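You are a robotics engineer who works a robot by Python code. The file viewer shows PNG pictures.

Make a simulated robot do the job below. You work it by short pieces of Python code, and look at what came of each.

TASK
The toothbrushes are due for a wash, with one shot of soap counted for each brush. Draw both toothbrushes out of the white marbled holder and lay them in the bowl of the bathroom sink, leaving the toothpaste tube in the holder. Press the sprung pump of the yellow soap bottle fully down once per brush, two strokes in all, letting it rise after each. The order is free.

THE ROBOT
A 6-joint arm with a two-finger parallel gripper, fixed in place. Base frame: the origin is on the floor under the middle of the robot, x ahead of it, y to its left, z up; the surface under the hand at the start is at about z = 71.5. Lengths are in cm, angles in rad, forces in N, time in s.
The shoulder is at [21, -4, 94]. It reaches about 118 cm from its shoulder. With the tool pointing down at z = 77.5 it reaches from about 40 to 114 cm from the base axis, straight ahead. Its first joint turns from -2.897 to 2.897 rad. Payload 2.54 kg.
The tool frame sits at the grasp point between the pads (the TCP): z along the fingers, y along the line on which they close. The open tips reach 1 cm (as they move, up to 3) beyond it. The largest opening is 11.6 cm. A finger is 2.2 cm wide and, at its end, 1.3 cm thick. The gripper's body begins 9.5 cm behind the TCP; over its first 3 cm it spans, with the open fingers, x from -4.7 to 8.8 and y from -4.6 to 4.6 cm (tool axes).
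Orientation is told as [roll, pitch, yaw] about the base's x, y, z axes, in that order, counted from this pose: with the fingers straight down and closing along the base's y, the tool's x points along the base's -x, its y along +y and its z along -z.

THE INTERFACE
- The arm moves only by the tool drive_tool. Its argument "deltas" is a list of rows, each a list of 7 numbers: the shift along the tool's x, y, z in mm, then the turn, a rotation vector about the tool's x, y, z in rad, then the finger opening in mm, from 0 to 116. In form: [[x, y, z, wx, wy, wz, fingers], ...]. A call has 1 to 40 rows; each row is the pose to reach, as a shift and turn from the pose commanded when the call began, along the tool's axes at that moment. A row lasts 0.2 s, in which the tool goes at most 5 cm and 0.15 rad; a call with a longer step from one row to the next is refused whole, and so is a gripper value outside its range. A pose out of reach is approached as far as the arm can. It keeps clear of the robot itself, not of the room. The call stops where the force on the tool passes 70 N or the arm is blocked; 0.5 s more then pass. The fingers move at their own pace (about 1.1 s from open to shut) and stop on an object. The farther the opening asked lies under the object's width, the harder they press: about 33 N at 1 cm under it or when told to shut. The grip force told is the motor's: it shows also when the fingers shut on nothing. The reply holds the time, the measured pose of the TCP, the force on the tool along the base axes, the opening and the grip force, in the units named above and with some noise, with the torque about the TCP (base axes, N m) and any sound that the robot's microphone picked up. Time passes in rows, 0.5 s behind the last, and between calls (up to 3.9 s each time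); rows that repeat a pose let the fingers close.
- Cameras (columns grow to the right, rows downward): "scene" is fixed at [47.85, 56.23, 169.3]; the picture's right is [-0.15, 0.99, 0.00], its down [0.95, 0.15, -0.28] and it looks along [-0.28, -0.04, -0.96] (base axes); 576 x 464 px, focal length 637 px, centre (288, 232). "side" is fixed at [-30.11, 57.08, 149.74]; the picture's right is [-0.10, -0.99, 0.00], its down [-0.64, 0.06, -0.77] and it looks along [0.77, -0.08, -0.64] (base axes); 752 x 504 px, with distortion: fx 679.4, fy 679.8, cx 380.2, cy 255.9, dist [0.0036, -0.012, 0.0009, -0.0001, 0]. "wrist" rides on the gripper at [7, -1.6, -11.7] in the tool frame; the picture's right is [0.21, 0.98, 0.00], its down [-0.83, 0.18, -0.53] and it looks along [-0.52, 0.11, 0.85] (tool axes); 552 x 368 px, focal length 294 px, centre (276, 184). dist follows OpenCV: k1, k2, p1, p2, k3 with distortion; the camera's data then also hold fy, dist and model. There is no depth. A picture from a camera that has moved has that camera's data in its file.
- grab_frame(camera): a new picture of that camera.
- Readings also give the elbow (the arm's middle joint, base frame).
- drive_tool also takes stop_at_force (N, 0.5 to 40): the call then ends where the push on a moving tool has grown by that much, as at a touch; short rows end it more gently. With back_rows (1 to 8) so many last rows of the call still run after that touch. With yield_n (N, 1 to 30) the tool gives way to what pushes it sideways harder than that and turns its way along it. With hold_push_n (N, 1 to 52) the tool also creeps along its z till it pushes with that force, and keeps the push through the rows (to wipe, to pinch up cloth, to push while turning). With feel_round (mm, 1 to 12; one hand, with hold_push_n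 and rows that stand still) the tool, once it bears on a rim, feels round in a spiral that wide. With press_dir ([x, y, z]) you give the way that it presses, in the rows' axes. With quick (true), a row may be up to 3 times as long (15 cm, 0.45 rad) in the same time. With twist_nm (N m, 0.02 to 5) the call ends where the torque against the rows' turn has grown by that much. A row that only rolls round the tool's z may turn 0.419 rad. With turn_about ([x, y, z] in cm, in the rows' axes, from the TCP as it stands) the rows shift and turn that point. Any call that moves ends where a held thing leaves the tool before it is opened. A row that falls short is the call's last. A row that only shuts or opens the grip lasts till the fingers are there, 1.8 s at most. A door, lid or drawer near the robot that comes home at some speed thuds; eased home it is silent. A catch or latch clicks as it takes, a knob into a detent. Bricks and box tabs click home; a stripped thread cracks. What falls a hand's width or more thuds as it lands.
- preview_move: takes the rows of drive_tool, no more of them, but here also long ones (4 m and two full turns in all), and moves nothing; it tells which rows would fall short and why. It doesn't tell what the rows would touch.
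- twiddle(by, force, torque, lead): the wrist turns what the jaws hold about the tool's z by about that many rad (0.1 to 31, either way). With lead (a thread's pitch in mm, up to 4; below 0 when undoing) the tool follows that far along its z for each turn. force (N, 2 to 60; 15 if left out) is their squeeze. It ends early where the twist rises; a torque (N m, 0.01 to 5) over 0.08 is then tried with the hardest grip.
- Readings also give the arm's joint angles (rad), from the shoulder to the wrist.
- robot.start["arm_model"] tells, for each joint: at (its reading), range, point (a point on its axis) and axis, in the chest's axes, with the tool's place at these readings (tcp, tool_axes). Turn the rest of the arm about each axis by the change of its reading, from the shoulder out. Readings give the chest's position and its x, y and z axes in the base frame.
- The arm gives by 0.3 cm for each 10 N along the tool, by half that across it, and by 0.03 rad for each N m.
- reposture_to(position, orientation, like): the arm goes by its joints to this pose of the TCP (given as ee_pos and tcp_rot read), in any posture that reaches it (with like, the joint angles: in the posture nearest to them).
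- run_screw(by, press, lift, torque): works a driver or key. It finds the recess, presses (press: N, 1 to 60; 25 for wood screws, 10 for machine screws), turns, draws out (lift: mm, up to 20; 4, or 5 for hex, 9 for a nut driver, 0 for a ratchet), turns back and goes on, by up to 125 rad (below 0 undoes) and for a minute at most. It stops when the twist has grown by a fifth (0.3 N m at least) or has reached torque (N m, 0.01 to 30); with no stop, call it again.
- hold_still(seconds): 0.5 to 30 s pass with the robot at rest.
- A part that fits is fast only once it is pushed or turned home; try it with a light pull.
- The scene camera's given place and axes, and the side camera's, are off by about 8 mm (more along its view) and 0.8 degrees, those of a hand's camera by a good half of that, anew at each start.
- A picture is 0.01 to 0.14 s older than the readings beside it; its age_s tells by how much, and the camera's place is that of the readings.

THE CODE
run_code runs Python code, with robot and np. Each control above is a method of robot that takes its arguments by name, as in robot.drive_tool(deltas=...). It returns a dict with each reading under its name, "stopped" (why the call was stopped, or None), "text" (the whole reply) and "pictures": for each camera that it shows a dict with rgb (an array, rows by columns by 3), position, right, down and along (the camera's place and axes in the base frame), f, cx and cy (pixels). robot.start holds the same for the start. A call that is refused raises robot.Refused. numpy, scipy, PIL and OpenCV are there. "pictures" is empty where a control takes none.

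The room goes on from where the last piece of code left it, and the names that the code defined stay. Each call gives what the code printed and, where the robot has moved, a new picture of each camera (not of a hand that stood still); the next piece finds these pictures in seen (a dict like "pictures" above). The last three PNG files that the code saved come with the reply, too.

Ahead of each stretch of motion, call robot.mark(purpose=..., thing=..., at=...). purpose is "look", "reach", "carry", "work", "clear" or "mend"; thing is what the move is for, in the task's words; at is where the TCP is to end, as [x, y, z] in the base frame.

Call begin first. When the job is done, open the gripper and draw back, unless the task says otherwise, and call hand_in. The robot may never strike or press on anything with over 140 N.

Request:
begin()

```text
The code runs in /workdir/runs/start0.
time: 0.0
ee_pos: [17.79, 45.67, 112.16]
tcp_rot: [0.0, 0.0, 0.0]
contact_force: [-0.2, 0.0, -0.2]
torque: [-0.02, 0.02, 0.01]
opening: 11.6
grip_force: 0.1
joint angles: [-1.616, 0.003, 0.0, 1.627, 0.007, 1.569, 1.616]
elbow: [21.08, -3.53, 138.27]
chest position: [20.31, 0.16, 94.37]
chest axes: [[1.0, -0.0002, 0.0073], [0.0002, 1.0, -0.001], [-0.0073, 0.001, 1.0]]
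at 0 s; pictures: scene, wrist, side
```

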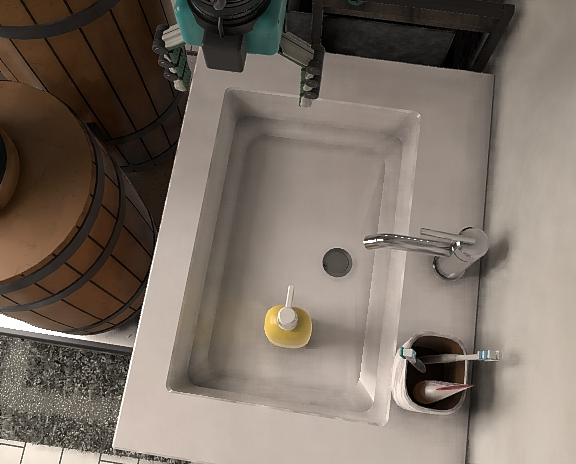

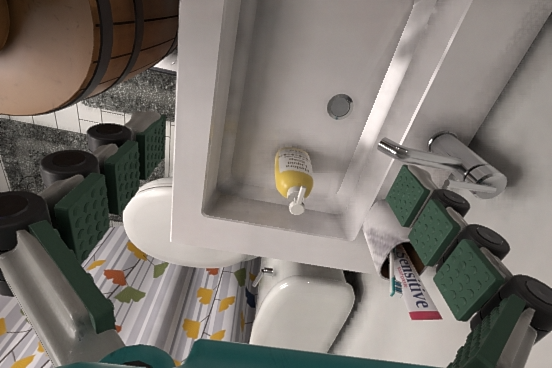

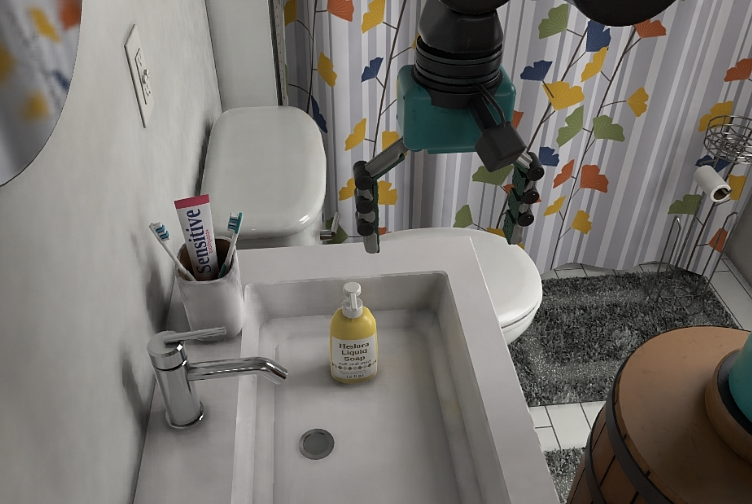

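```python
from PIL import Image
import cv2, os
S=robot.start
print({k:v for k,v in S.items() if k not in('pictures',)})
for k,p in S['pictures'].items():
    print(k,{a:b for a,b in p.items() if a!='rgb'})
def crop(p,box,s,name):
    im=Image.fromarray(np.asarray(p['rgb']).astype(np.uint8)).crop(box)
    im=im.resize((im.width*s,im.height*s),Image.BICUBIC); im.save(name)
P0=S['pictures']
crop(P0['scene'],(380,310,520,430),7,'a.png')
crop(P0['side'],(135,180,275,350),6,'b.png')
crop(P0['wrist'],(340,180,480,340),6,'c.png')
print(os.getcwd())
```

```text
{'stopped': None, 'text': 'time: 0.0\nee_pos: [17.79, 45.67, 112.16]\ntcp_rot: [0.0, 0.0, 0.0]\ncontact_force: [-0.2, 0.0, -0.2]\ntorque: [-0.02, 0.02, 0.01]\nopening: 11.6\ngrip_force: 0.1\njoint angles: [-1.616, 0.003, 0.0, 1.627, 0.007, 1.569, 1.616]\nelbow: [21.08, -3.53, 138.27]\nchest position: [20.31, 0.16, 94.37]\nchest axes: [[1.0, -0.0002, 0.0073], [0.0002, 1.0, -0.001], [-0.0073, 0.001, 1.0]]', 'time': 0.0, 'ee_pos': [17.79, 45.67, 112.16], 'tcp_rot': [0.0, 0.0, 0.0], 'contact_force': [-0.2, 0.0, -0.2], 'torque': [-0.02, 0.02, 0.01], 'opening': 11.6, 'grip_force': 0.1, 'joint angles': [-1.616, 0.003, 0.0, 1.627, 0.007, 1.569, 1.616], 'elbow': [21.08, -3.53, 138.27], 'chest position': [20.31, 0.16, 94.37], 'chest axes': [[1.0, -0.0002, 0.0073], [0.0002, 1.0, -0.001], [-0.0073, 0.001, 1.0]], 'arm_model': {'at': [-1.61652, 0.00332, 0.0, 1.62612, 0.00646, 1.56975, 1.61617], 'range': [[-2.86234, 2.86234], [-0.90757, 1.46608], [0.0, 0.0], [0.48869, 2.9147], [-2.86234, 2.86234], [-2.00713, 2.00713], [-3.00197, 3.00197]], 'point': [[0.57, -4.08, -16.37], [0.68, -4.1, -0.37], [0.78, -4.06, 12.99], [1.0, -3.99, 44.15], [-0.82, 35.39, 42.02], [-1.27, 45.38, 42.04], [-1.36, 45.39, 35.54]], 'axis': [[-0.0073, 0.001, -1.0],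 [0.0, 0.0, 0.0], [0.0, 0.0, 0.0], [0.0, 0.0, 0.0], [-0.0458, 0.999, 0.0013], [-0.9989, -0.0458, 0.0138], [-0.0139, 0.0018, -0.9999]], 'slides': [False, False, False, False, False, False, False], 'tcp': [-1.61, 45.42, 17.54], 'tool_axes': [[-0.9999, -0.0004, 0.0139], [-0.0004, 1.0, 0.0018], [-0.0139, 0.0018, -0.9999]]}}
scene {'position': array([ 47.85,  56.23, 169.3 ]), 'right': array([-0.1545,  0.988 ,  0.    ]), 'down': array([ 0.9487,  0.1484, -0.2791]), 'along': array([-0.2757, -0.0431, -0.9603]), 'f': 637.4, 'cx': 288.0, 'cy': 232.0, 'age_s': 0.127}
wrist {'position': array([ 10.67,  44.11, 123.92]), 'right': array([-2.152e-01,  9.766e-01, -7.000e-04]), 'down': array([0.8256, 0.1822, 0.534 ]), 'along': array([ 0.5216,  0.1144, -0.8455]), 'f': 293.6, 'cx': 276.0, 'cy': 184.0, 'age_s': 0.109}
side {'position': array([-30.11,  57.08, 149.74]), 'right': array([-0.1011, -0.9949,  0.    ]), 'down': array([-0.6356,  0.0646, -0.7693]), 'along': array([ 0.7654, -0.0778, -0.6389]), 'f': 679.4, 'cx': 380.2, 'cy': 255.9, 'fy': 679.8, 'dist': array([ 0.0036, -0.012 ,  0.0009, -0.0001,  0.    ]), 'model': 'radial', 'age_s': 0.127}
/workdir/runs/start0
at 0 s; pictures: a.png, b.png, c.png
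```

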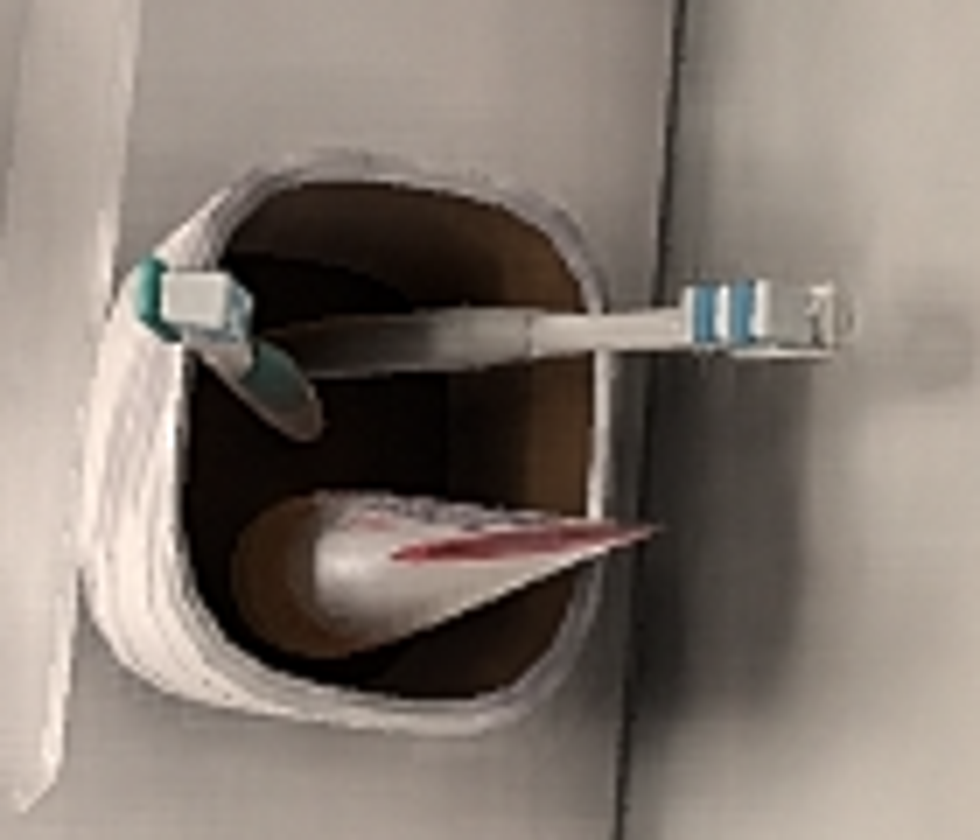

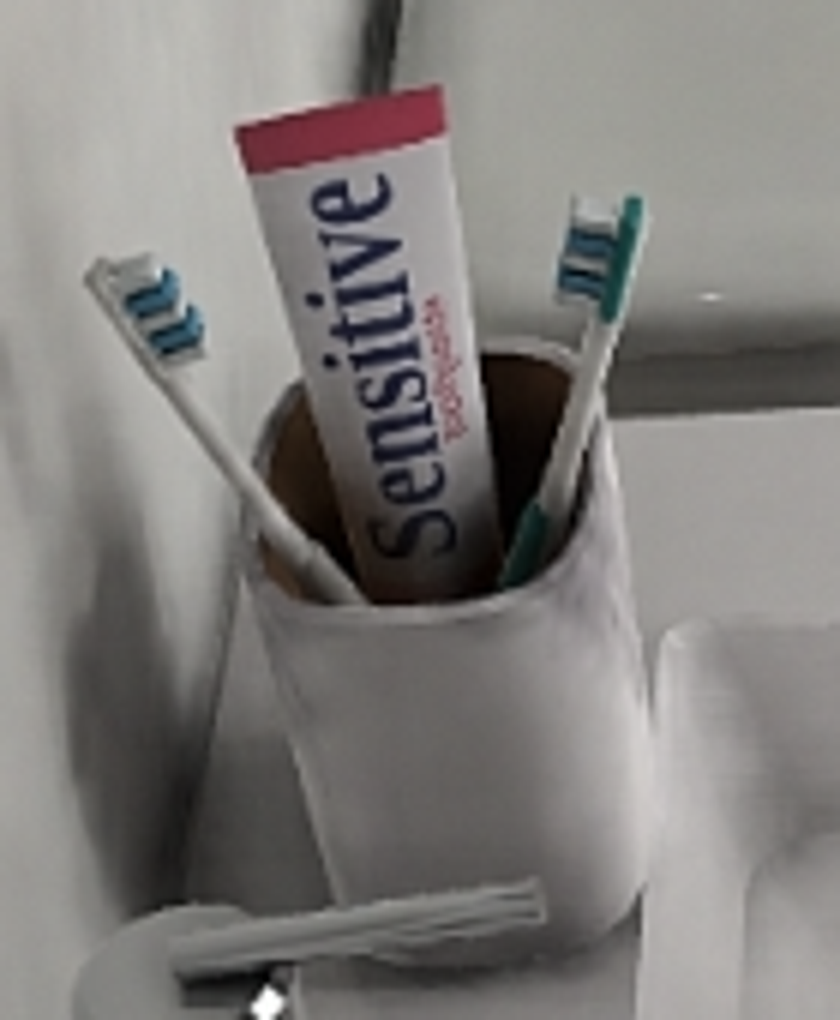

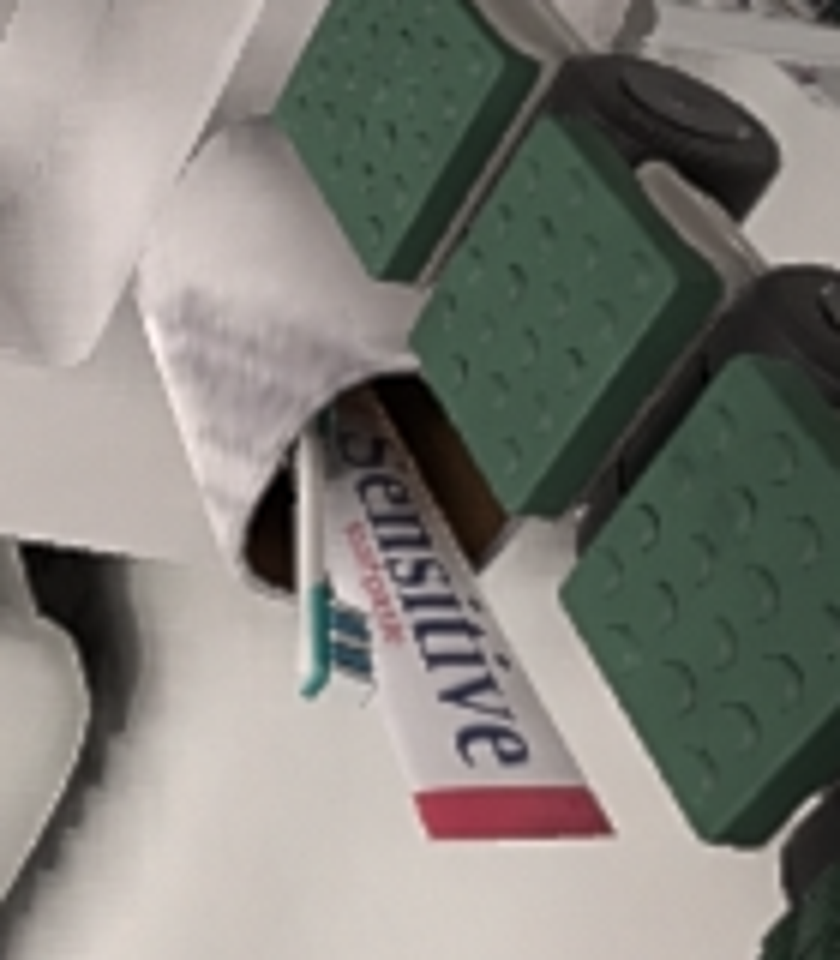

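```python
crop(P0['scene'],(250,235,370,355),7,'a.png')
crop(P0['side'],(285,270,425,470),5,'b.png')
crop(P0['wrist'],(255,85,385,225),6,'c.png')
```

```text
at 0 s; pictures: a.png, b.png, c.png
```

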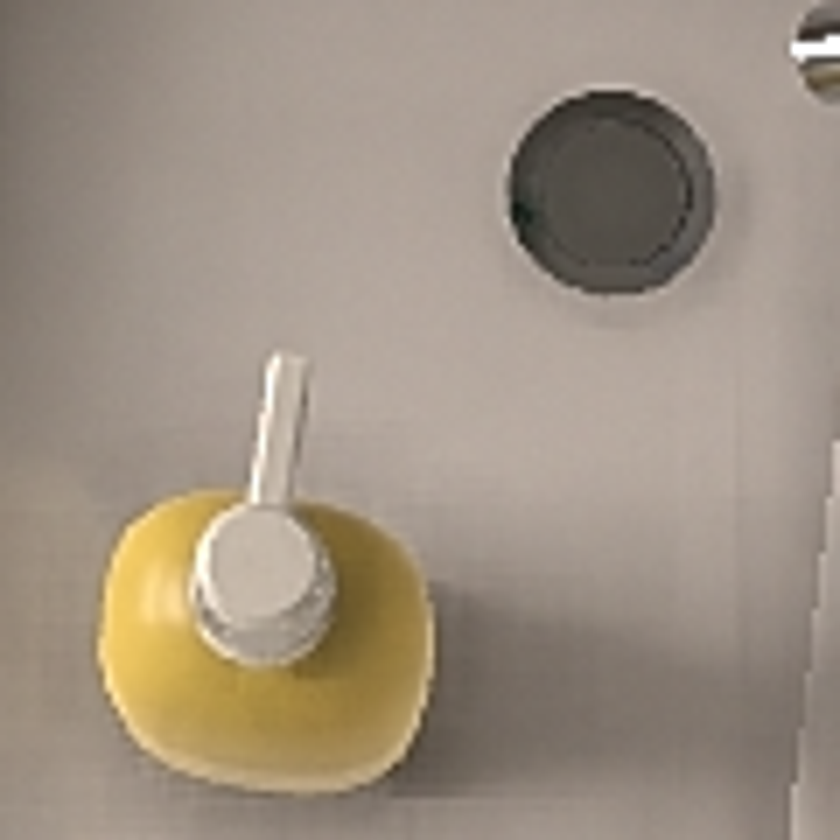

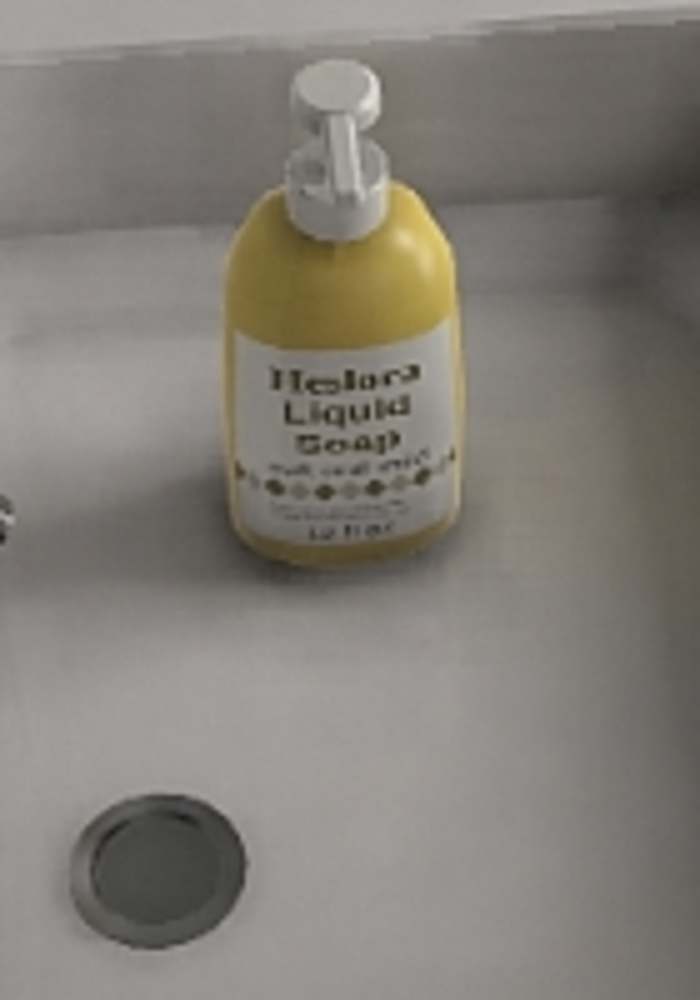

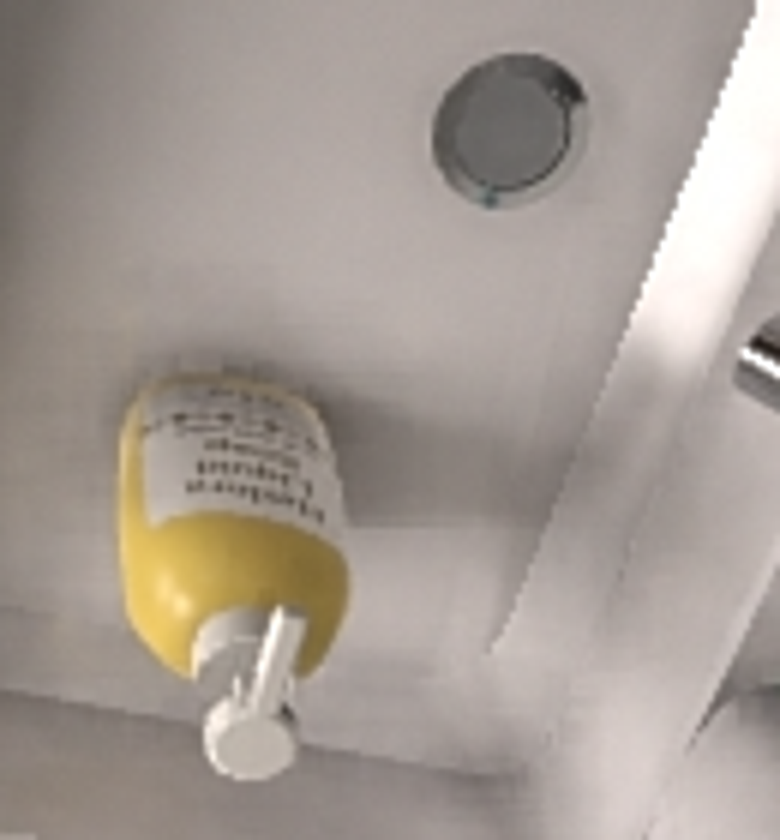

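```python
crop(P0['scene'],(0,0,576,464),2,'a2.png')
crop(P0['side'],(0,0,752,504),2,'b2.png')
crop(P0['wrist'],(0,0,552,368),3,'c2.png')
```

```text
at 0 s; pictures: a2.png, b2.png, c2.png
```

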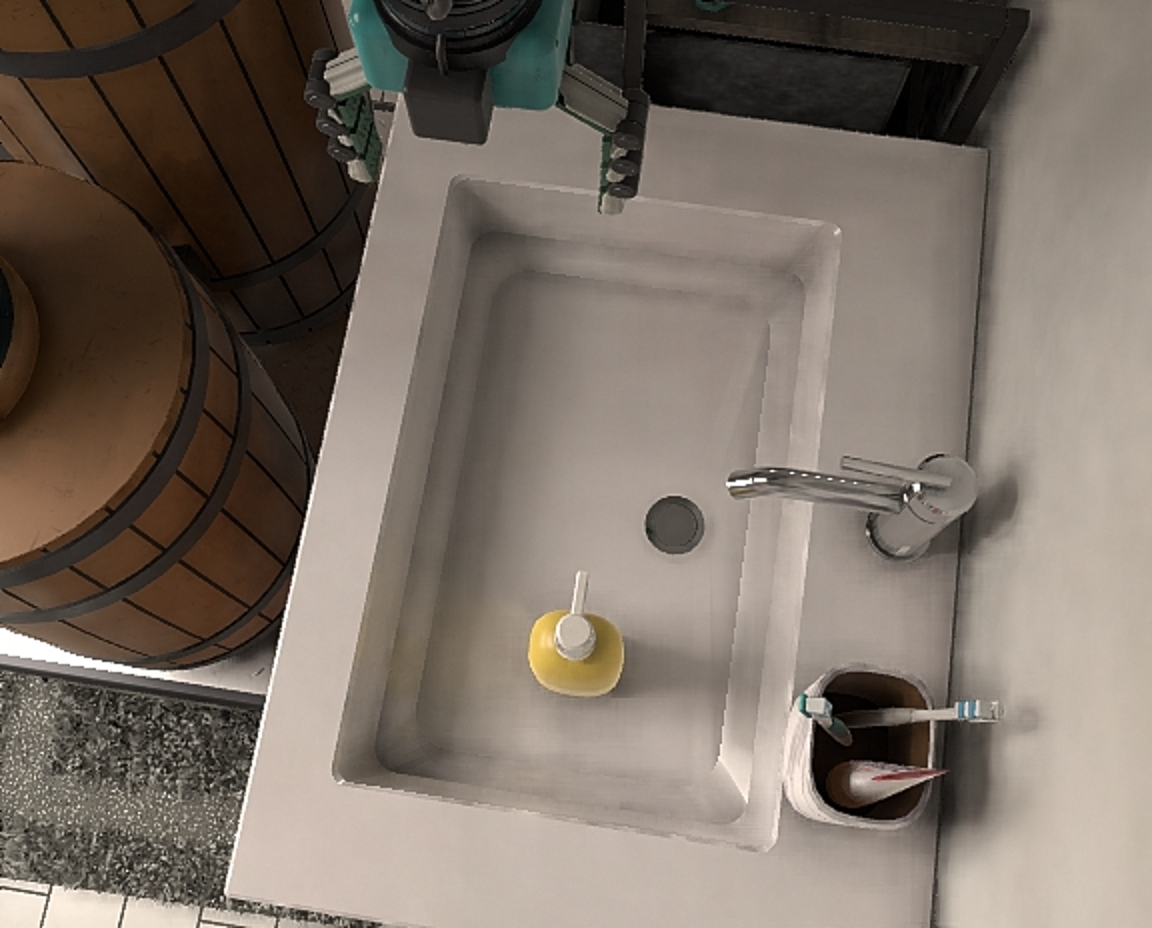

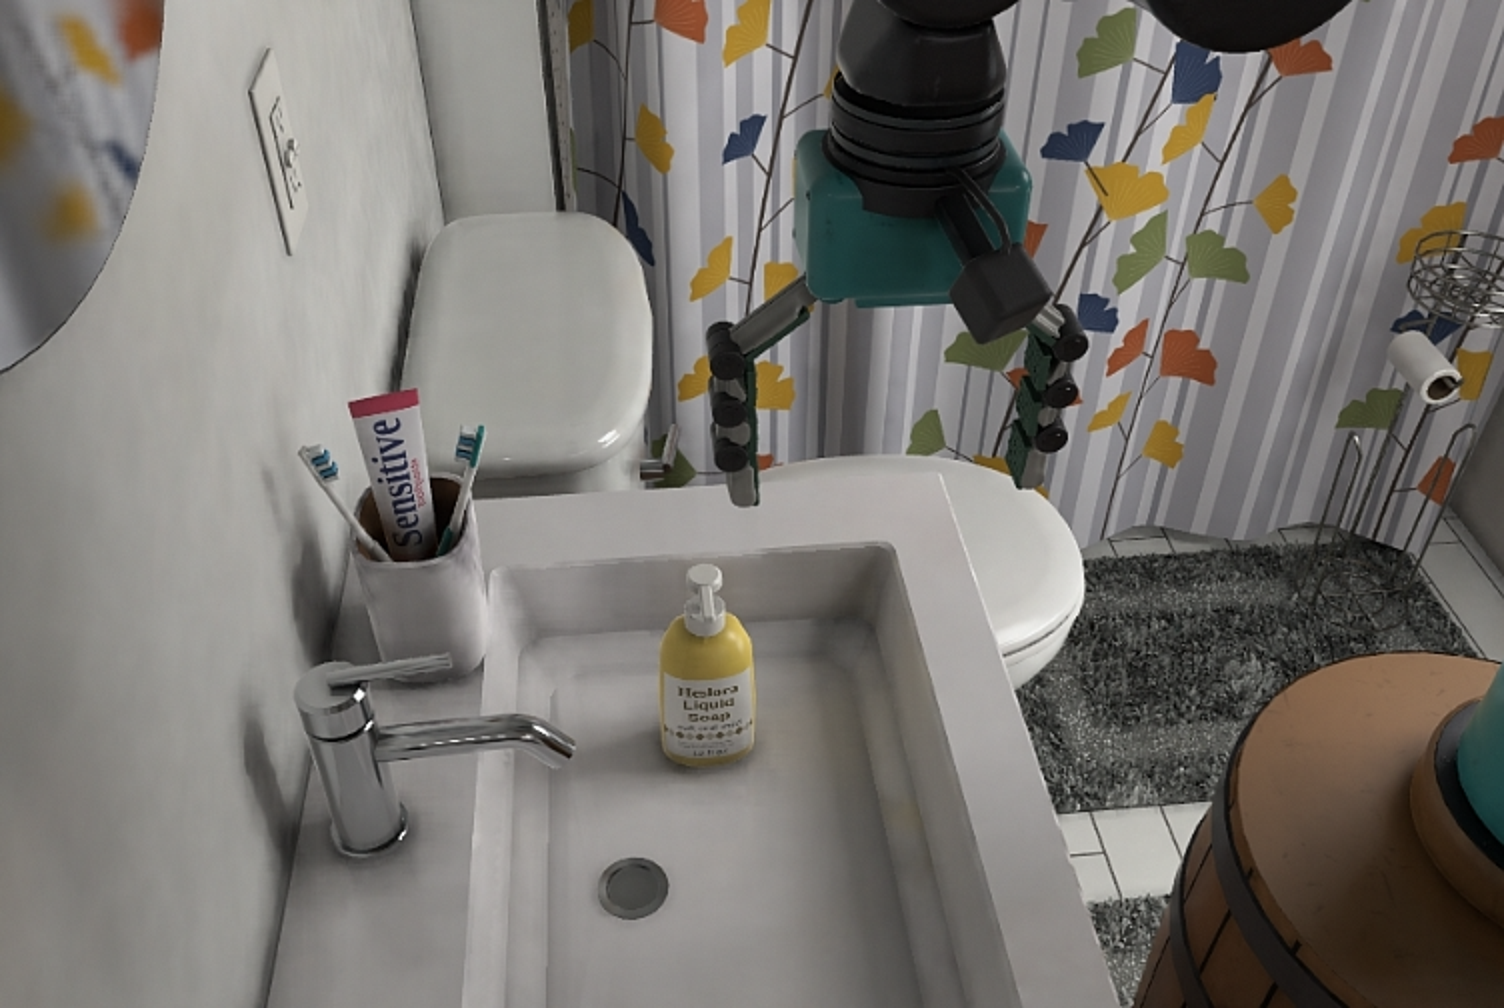

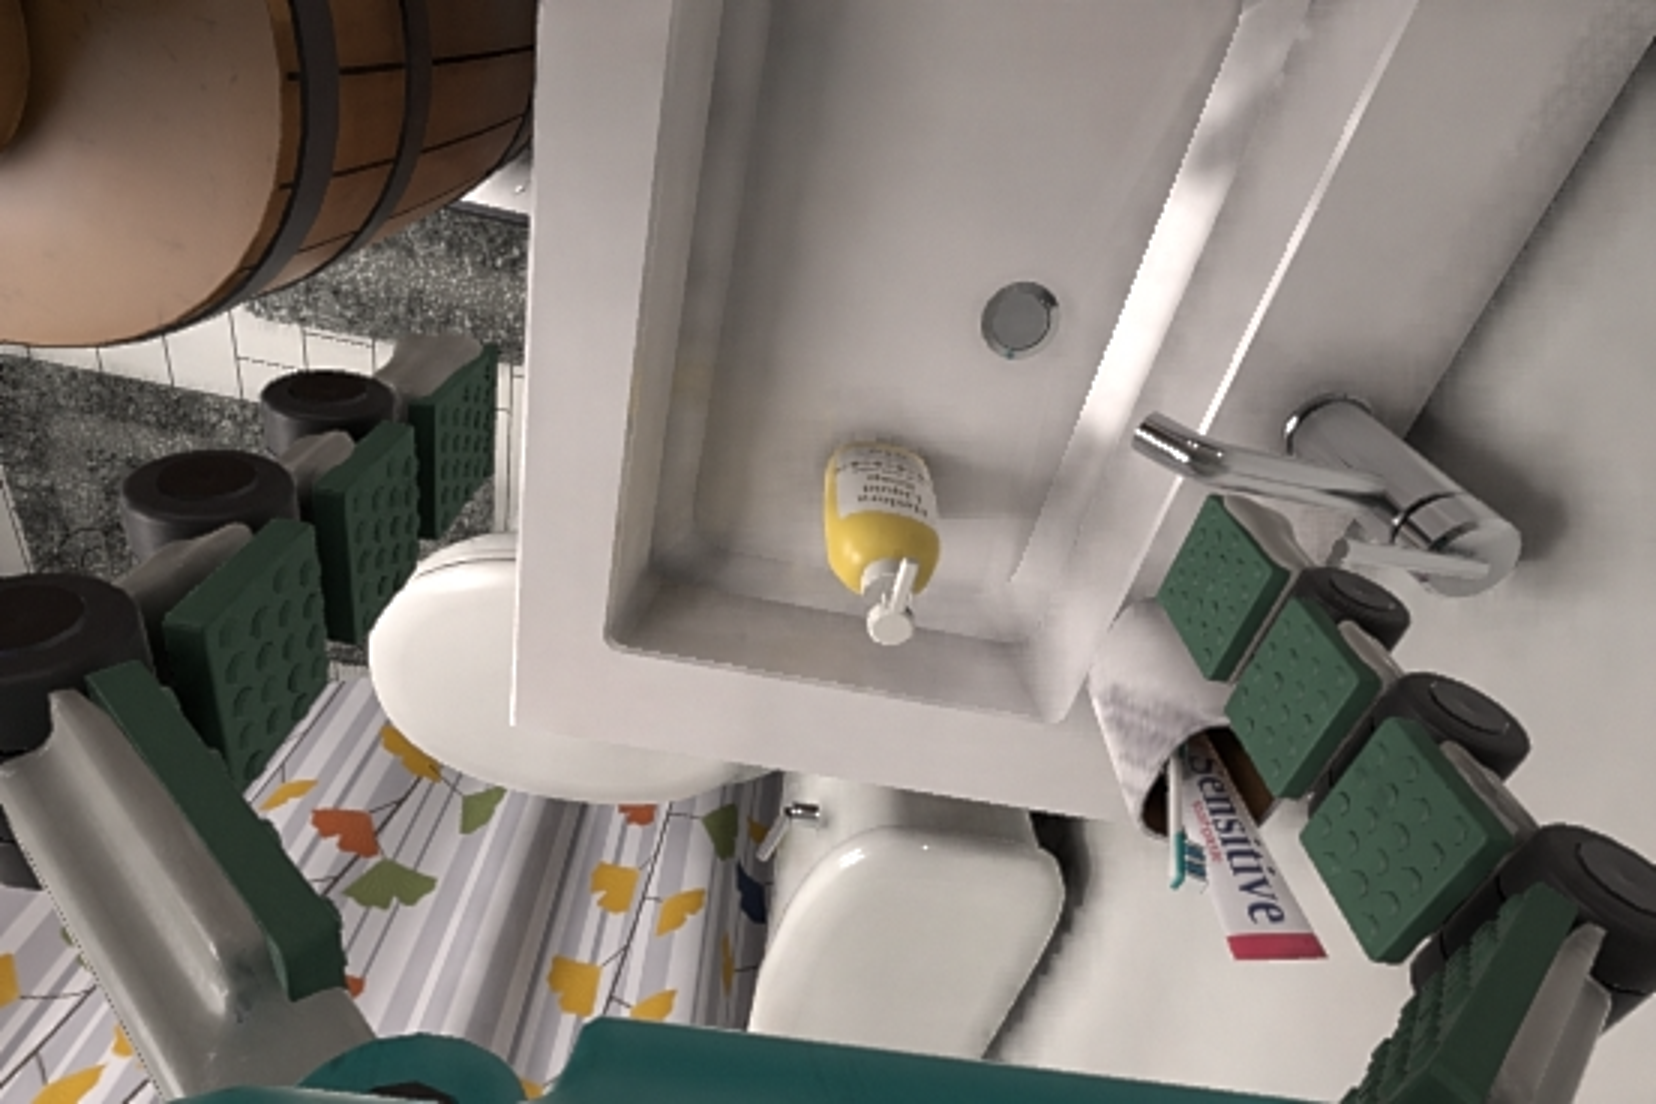

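```python
from scipy.spatial.transform import Rotation as Rot
from scipy.optimize import least_squares
np.set_printoptions(precision=2,suppress=True,linewidth=160)
def camR(p): 
    M=np.array([p['right'],p['down'],p['along']]).T
    u,_,vt=np.linalg.svd(M); return u@vt
def proj(p,X,d=None):
    R=camR(p); c=np.array(p['position'],float)
    if d is not None:
        c=c+R@d[:3]; R=R@Rot.from_rotvec(d[3:]).as_matrix()
    q=(np.asarray(X,float)-c)@R
    x=q[...,0]/q[...,2]; y=q[...,1]/q[...,2]
    if 'dist' in p:
        k1,k2,p1,p2,k3=p['dist']; r=x*x+y*y; g=1+k1*r+k2*r*r
        x,y=x*g+2*p1*x*y+p2*(r+2*x*x), y*g+p1*(r+2*y*y)+2*p2*x*y
    return np.stack([p['cx']+p['f']*x,p['cy']+p.get('fy',p['f'])*y],-1)
views={'scene':('scene',P0['scene']),'side':('side',P0['side']),'w0':('wrist',P0['wrist'])}
obs={
'drain':{'scene':(337.3,262.4),'side':(316.6,444.2),'w0':(340.2,106.8)},
'pump':{'scene':(287.1,315.7),'side':(352.2,287),'w0':(296.7,209.2)},
'nozzle':{'scene':(291.4,285.7),'side':(354.6,308.6),'w0':(303.5,187)},
'tubeL':{'scene':(436,389.4),'side':(208.7,194.3),'w0':(411.7,319.8)},
'tubeR':{'scene':(474.3,385.4),'side':(174.2,201.5),'w0':(442.5,319)},
'gtip':{'scene':(401.4,351.6),'side':(240.7,213),'w0':(391.7,295.8)},
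'wtip':{'scene':(501.4,355.4),'side':(150.3,224.7)},
'cc':{'scene':(113,446.5),'side':(470.5,237),'w0':(170.7,241.3)},
's1':{'scene':(167.5,390),'side':(446.5,271.5),'w0':(202.7,215.3)},
's2':{'scene':(386.5,425),'side':(245.5,285),'w0':(352.7,240.7)},
'lever':{'scene':(421,231.5),'side':(226,330.5),'w0':(446.7,183.7)},
}
known=[]  # (view, X, uv, sigma)
cams=['scene','side','wrist']
def BA(verbose=True):
    names=list(obs)
    def res(v):
        D={c:v[6*i:6*i+6] for i,c in enumerate(cams)}
        r=[]
        for c in cams:
            k=0.55 if c=='wrist' else 1
            r+=list(D[c]/(k*np.array([.5,.5,.8,.009,.009,.009])))
        for j,n in enumerate(names):
            X=v[18+3*j:21+3*j]
            for vn,uv in obs[n].items():
                c,p=views[vn]; r+=list((proj(p,X,D[c])-uv)/0.7)
        for vn,X,uv,s in known:
            c,p=views[vn]; r+=list((proj(p,X,D[c])-uv)/s)
        return np.array(r)
    v0=np.r_[np.zeros(18),np.tile([40,60,80.],len(names))]
    o=least_squares(res,v0,loss='soft_l1',f_scale=2)
    D={c:o.x[6*i:6*i+6] for i,c in enumerate(cams)}
    X={n:o.x[18+3*j:21+3*j] for j,n in enumerate(names)}
    C=np.linalg.inv(o.jac.T@o.jac); sd=np.sqrt(np.diag(C))
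    if verbose:
        for c in cams: print(c,D[c][:3],np.degrees(D[c][3:]))
        for j,n in enumerate(names):
            print(n,X[n],'sd',sd[18+3*j:21+3*j],[ (vn,(proj(views[vn][1],X[n],D[views[vn][0]])-uv).round(1).tolist()) for vn,uv in obs[n].items()])
        for vn,Xk,uv,s in known: print(vn,proj(views[vn][1],Xk,D[views[vn][0]])-uv)
    return D,X
D,X=BA()
R0=np.diag([-1.,1,-1])
def toolR(rpy): return Rot.from_euler('xyz',rpy).as_matrix()@R0
t=np.array(S['ee_pos'])
for sy in(1,-1):
  for sx in(1,-1):
    q=t+R0@np.array([1.1*sx,5.8*sy,1.0])
    print(sx,sy,[(vn,proj(p,q,D[c]).round(1)) for vn,(c,p) in views.items()])
crop(P0['scene'],(140,10,340,120),6,'a.png')
crop(P0['side'],(340,140,560,270),6,'b.png')
```

```text
scene [-0.27 -0.08 -0.96] [-0.37 -0.55  0.05]
side [ 0.15 -0.01  0.76] [-0.47  0.4   0.03]
wrist [ 0.15 -0.06  0.05] [ 0.04  0.13 -0.03]
drain [24.26 59.27 71.33] sd [0.45 0.41 0.96] [('scene', [0.3, 0.0]), ('side', [0.3, 0.0]), ('w0', [0.0, 0.1])]
pump [36.31 53.23 88.22] sd [0.49 0.34 0.68] [('scene', [0.0, -0.0]), ('side', [0.2, 0.2]), ('w0', [0.1, 0.3])]
nozzle [32.32 53.2  88.12] sd [0.46 0.33 0.68] [('scene', [0.3, -0.0]), ('side', [0.4, 0.3]), ('w0', [0.1, 0.5])]
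tubeL [43.27 70.72 99.5 ] sd [0.52 0.43 0.55] [('scene', [0.4, -0.2]), ('side', [0.1, 0.1]), ('w0', [-0.5, 0.1])]
tubeR [42.2  74.82 99.47] sd [0.52 0.47 0.55] [('scene', [1.0, -0.2]), ('side', [0.6, -0.1]), ('w0', [-0.5, -0.0])]
gtip [39.83 66.63 98.78] sd [0.49 0.4  0.54] [('scene', [-0.5, 0.3]), ('side', [0.1, 0.1]), ('w0', [0.8, -0.0])]
wtip [38.52 77.5  98.84] sd [0.49 0.5  0.55] [('scene', [-0.7, 0.0]), ('side', [-0.8, -0.1])]
cc [56.28 32.34 79.18] sd [0.75 0.43 0.86] [('scene', [-0.0, 0.0]), ('side', [-0.1, -0.1]), ('w0', [0.0, -0.2])]
s1 [47.81 38.11 79.51] sd [0.64 0.39 0.84] [('scene', [-0.5, -0.1]), ('side', [-1.2, 0.0]), ('w0', [-0.4, -0.2])]
s2 [47.71 68.63 79.61] sd [0.64 0.48 0.84] [('scene', [0.1, 0.2]), ('side', [0.7, 0.1]), ('w0', [0.8, 0.0])]
lever [24.31 68.13 94.24] sd [0.38 0.41 0.59] [('scene', [-0.3, 0.1]), ('side', [-0.5, -0.5]), ('w0', [-0.1, -0.6])]
1 1 [('scene', array([297.7,  92. ])), ('side', array([383.3, 245.5])), ('w0', array([390. , 175.5]))]
-1 1 [('scene', array([294.4, 111.3])), ('side', array([380.6, 230.3])), ('w0', array([372.9, 209.7]))]
1 -1 [('scene', array([187.1,  76.8])), ('side', array([511.4, 237.2])), ('w0', array([153.1, 128.1]))]
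-1 -1 [('scene', array([182.8,  95.7])), ('side', array([505.4, 222.4])), ('w0', array([153.1, 169.3]))]
at 0 s; pictures: a.png, b.png
```

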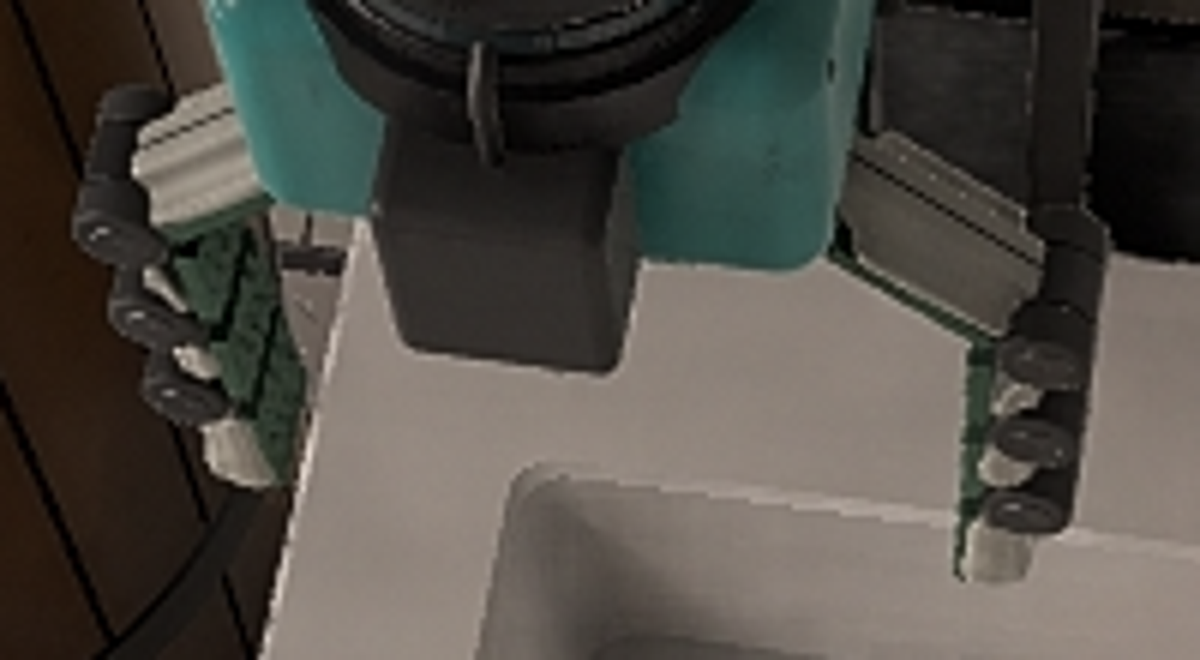

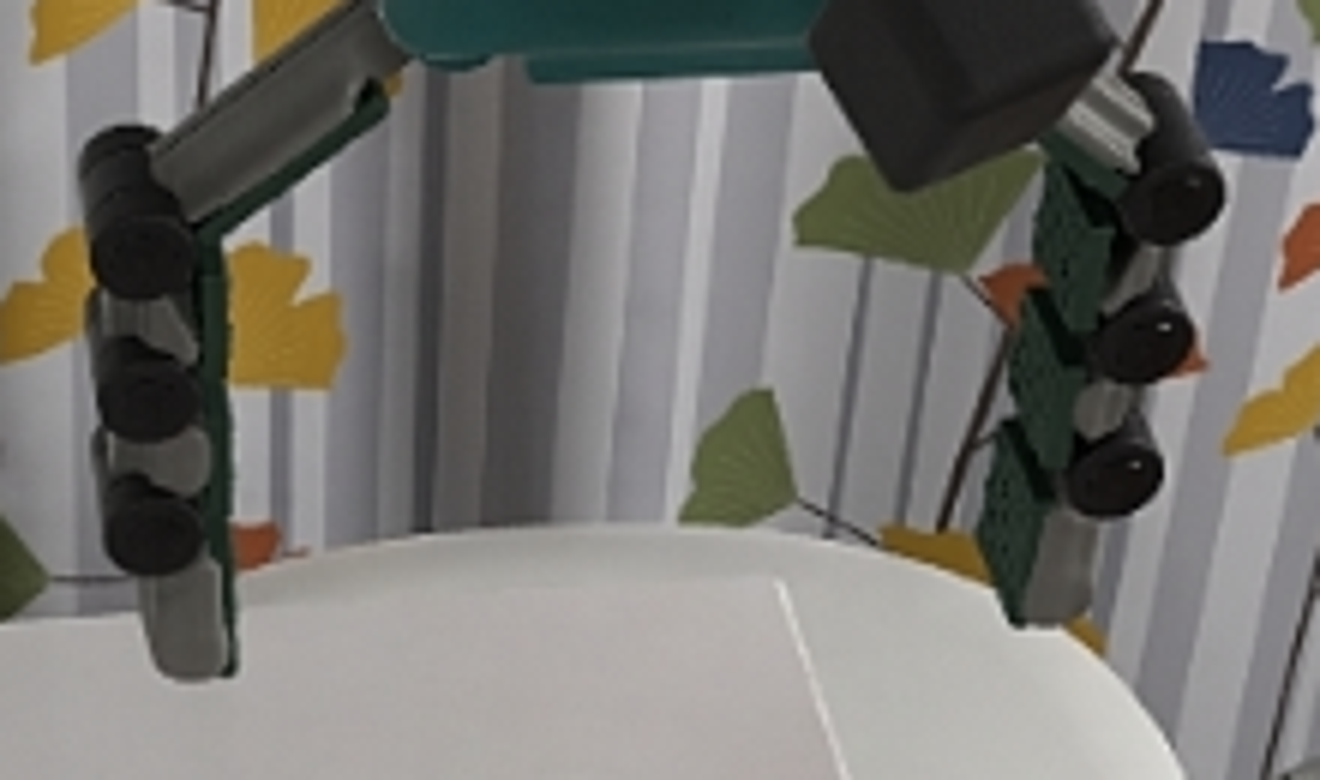

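```python
def tp(sx,sy,z=1.0): return t+R0@np.array([1.1*sx,5.8*sy,z])
known=[('w0',tp(1,1),(404.3,165.3),2),('w0',tp(-1,1),(385.7,199.3),2),('w0',tp(1,-1),(165.7,115.7),2),('w0',tp(-1,-1),(164.3,159.3),2),
('side',tp(1,1),(379.3,252),1.2),('side',tp(1,-1),(508.8,244.3),1.2),('scene',tp(-1,1),(299.2,106.3),1.2),('scene',tp(-1,-1),(188.3,90.8),1.2)]
obs['wjoint']={'scene':(380+530/7,310+333/7),'side':(135+307/6,180+556/6)}
obs['wheadbase']={'scene':(380+690/7,310+328/7),'side':(135+168/6,180+380/6)}
obs['gheadbase']={'side':(135+609/6,180+320/6),'w0':(340+318/6,180+587/6)}
obs['ggrip']={'side':(135+538/6,180+505/6),'scene':(380+252/7,310+358/7)}
D,X=BA()
def ray(vn,uv):
    c,p=views[vn]; R=camR(p); d=D[c]; o=np.array(p['position'])+R@d[:3]; R=R@Rot.from_rotvec(d[3:]).as_matrix()
    v=R@np.array([(uv[0]-p['cx'])/p['f'],(uv[1]-p['cy'])/p.get('fy',p['f']),1]); return o,v/np.linalg.norm(v)
def onplane(vn,uv,val,ax=2):
    o,v=ray(vn,uv); return o+v*(val-o[ax])/v[ax]
zc=X['s2'][2]
for uv in[(494,75),(483,230),(467,440)]: print('wall',onplane('scene',uv,zc))
for uv in[(227,88),(421,112),(255,136),(383,157),(210,360),(358,380)]: print('sink',onplane('scene',uv,zc),onplane('scene',uv,71.5))
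for z in(89,90,91,92,93):
    print(z,[onplane('scene',(380+a/7,310+b/7),z) for a,b in[(400,170),(600,420),(180,450),(400,710)]],[onplane('side',(135+a/6,180+b/6),z) for a,b in[(400,608),(245,520),(600,450),(520,345)]])
```

```text
scene [-0.51  0.2  -1.39] [-0.62 -0.79  0.14]
side [ 0.32 -0.39  1.27] [-0.29  0.56 -0.08]
wrist [-0.42  0.39  0.22] [-0.18 -0.02 -0.09]
drain [25.13 58.73 71.38] sd [0.21 0.2  0.49] [('scene', [0.4, -0.0]), ('side', [0.3, 0.1]), ('w0', [-0.1, 0.2])]
pump [37.13 52.73 88.35] sd [0.21 0.14 0.3 ] [('scene', [-0.1, -0.0]), ('side', [0.2, 0.3]), ('w0', [0.2, 0.4])]
nozzle [33.13 52.69 88.24] sd [0.19 0.13 0.29] [('scene', [0.2, -0.1]), ('side', [0.4, 0.4]), ('w0', [0.1, 0.6])]
tubeL [44.06 70.27 99.63] sd [0.25 0.22 0.23] [('scene', [0.2, -0.1]), ('side', [-0.2, -0.0]), ('w0', [-0.4, 0.1])]
tubeR [42.98 74.38 99.59] sd [0.25 0.25 0.24] [('scene', [0.7, -0.2]), ('side', [0.4, -0.1]), ('w0', [-0.5, -0.1])]
gtip [40.61 66.17 98.91] sd [0.22 0.19 0.22] [('scene', [-0.8, 0.3]), ('side', [-0.0, 0.1]), ('w0', [0.9, -0.0])]
wtip [39.3  77.06 98.93] sd [0.23 0.27 0.25] [('scene', [-0.9, 0.0]), ('side', [-1.0, -0.1])]
cc [57.18 31.74 79.38] sd [0.39 0.23 0.45] [('scene', [-0.0, 0.0]), ('side', [-0.0, -0.1]), ('w0', [0.0, -0.2])]
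s1 [48.68 37.54 79.68] sd [0.32 0.19 0.42] [('scene', [-0.5, -0.1]), ('side', [-1.2, 0.0]), ('w0', [-0.4, -0.2])]
s2 [48.6  68.12 79.72] sd [0.33 0.26 0.43] [('scene', [-0.0, 0.2]), ('side', [0.5, 0.0]), ('w0', [0.7, -0.0])]
lever [25.09 67.66 94.31] sd [0.15 0.19 0.24] [('scene', [-0.4, 0.0]), ('side', [-0.6, -0.4]), ('w0', [-0.1, -0.5])]
wjoint [39.37 74.07 90.83] sd [0.25 0.26 0.31] [('scene', [-0.0, -0.0]), ('side', [-0.0, -0.0])]
wheadbase [39.41 75.74 95.79] sd [0.24 0.29 0.27] [('scene', [2.0, 0.0]), ('side', [2.5, 0.1])]
gheadbase [40.15 67.01 96.15] sd [0.33 0.23 0.31] [('side', [-0.0, -0.1]), ('w0', [-0.0, -0.1])]
ggrip [40.55 69.28 90.86] sd [0.25 0.23 0.31] [('side', [-0.3, -0.0]), ('scene', [-0.3, -0.0])]
w0 [-0.55 -0.12]
w0 [-0.23  1.15]
w0 [-0.67  0.34]
w0 [-0.08 -0.79]
side [ 0.22 -0.  ]
side [-0.08 -0.5 ]
scene [0.14 0.09]
scene [0.12 0.37]
wall [-6.75 78.78 79.72]
wall [18.98 78.98 79.72]
wall [48.81 79.07 79.72]
sink [ 1.77 37.37 79.72] [-2.46 35.71 71.5 ]
sink [ 1.35 68.05 79.72] [-2.92 69.15 71.5 ]
sink [ 9.21 43.16 79.72] [ 5.66 42.01 71.5 ]
sink [ 9.71 63.09 79.72] [ 6.2  63.74 71.5 ]
sink [43.75 42.69 79.72] [43.32 41.5  71.5 ]
sink [43.25 63.53 79.72] [42.77 64.23 71.5 ]
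89 [array([36.62, 71.92, 89.  ]), array([40.49, 75.85, 89.  ]), array([42.17, 68.53, 89.  ]), array([46.01, 72.81, 89.  ])] [array([39.55, 72.41, 89.  ]), array([42.88, 76.14, 89.  ]), array([44.57, 68.35, 89.  ]), array([48.67, 70.45, 89.  ])]
90 [array([36.76, 71.73, 90.  ]), array([40.59, 75.61, 90.  ]), array([42.25, 68.37, 90.  ]), array([46.04, 72.6 , 90.  ])] [array([38.41, 72.15, 90.  ]), array([41.69, 75.82, 90.  ]), array([43.35, 68.16, 90.  ]), array([47.38, 70.22, 90.  ])]
91 [array([36.91, 71.53, 91.  ]), array([40.69, 75.36, 91.  ]), array([42.32, 68.22, 91.  ]), array([46.07, 72.39, 91.  ])] [array([37.27, 71.89, 91.  ]), array([40.5, 75.5, 91. ]), array([42.13, 67.96, 91.  ]), array([46.09, 69.99, 91.  ])]
92 [array([37.06, 71.33, 92.  ]), array([40.78, 75.12, 92.  ]), array([42.4 , 68.06, 92.  ]), array([46.1 , 72.18, 92.  ])] [array([36.14, 71.63, 92.  ]), array([39.3 , 75.17, 92.  ]), array([40.91, 67.77, 92.  ]), array([44.8 , 69.76, 92.  ])]
93 [array([37.2 , 71.13, 93.  ]), array([40.88, 74.87, 93.  ]), array([42.48, 67.9 , 93.  ]), array([46.13, 71.98, 93.  ])] [array([35.  , 71.37, 93.  ]), array([38.11, 74.85, 93.  ]), array([39.69, 67.57, 93.  ]), array([43.52, 69.53, 93.  ])]
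at 0 s; pictures: none, as the robot has not moved
```

```python
def avg(cam,n=8):
    ps=[robot.grab_frame(camera=cam)['pictures'][cam] for _ in range(n)]
    p=dict(ps[-1]); p['rgb']=np.mean([np.asarray(q['rgb'],float) for q in ps],0)
    for k in('position','right','down','along'): p[k]=np.mean([q[k] for q in ps],0)
    return p
obs['spout']={'scene':(365,243),'side':(283,378),'w0':(381,143)}
obs['ftop']={'scene':(473.5,242),'side':(165,343),'w0':(492,184)}
D,X=BA(False); print(X['spout'],X['ftop'])
crop(P0['side'],(205,205,255,285),12,'a.png')
crop(P0['side'],(145,215,205,290),12,'b.png')
crop(P0['wrist'],(375,240,420,305),14,'c.png')
```

```text
[25.08 62.   85.47] [24.93 74.54 92.92]
at 0 s; pictures: a.png, b.png, c.png
```

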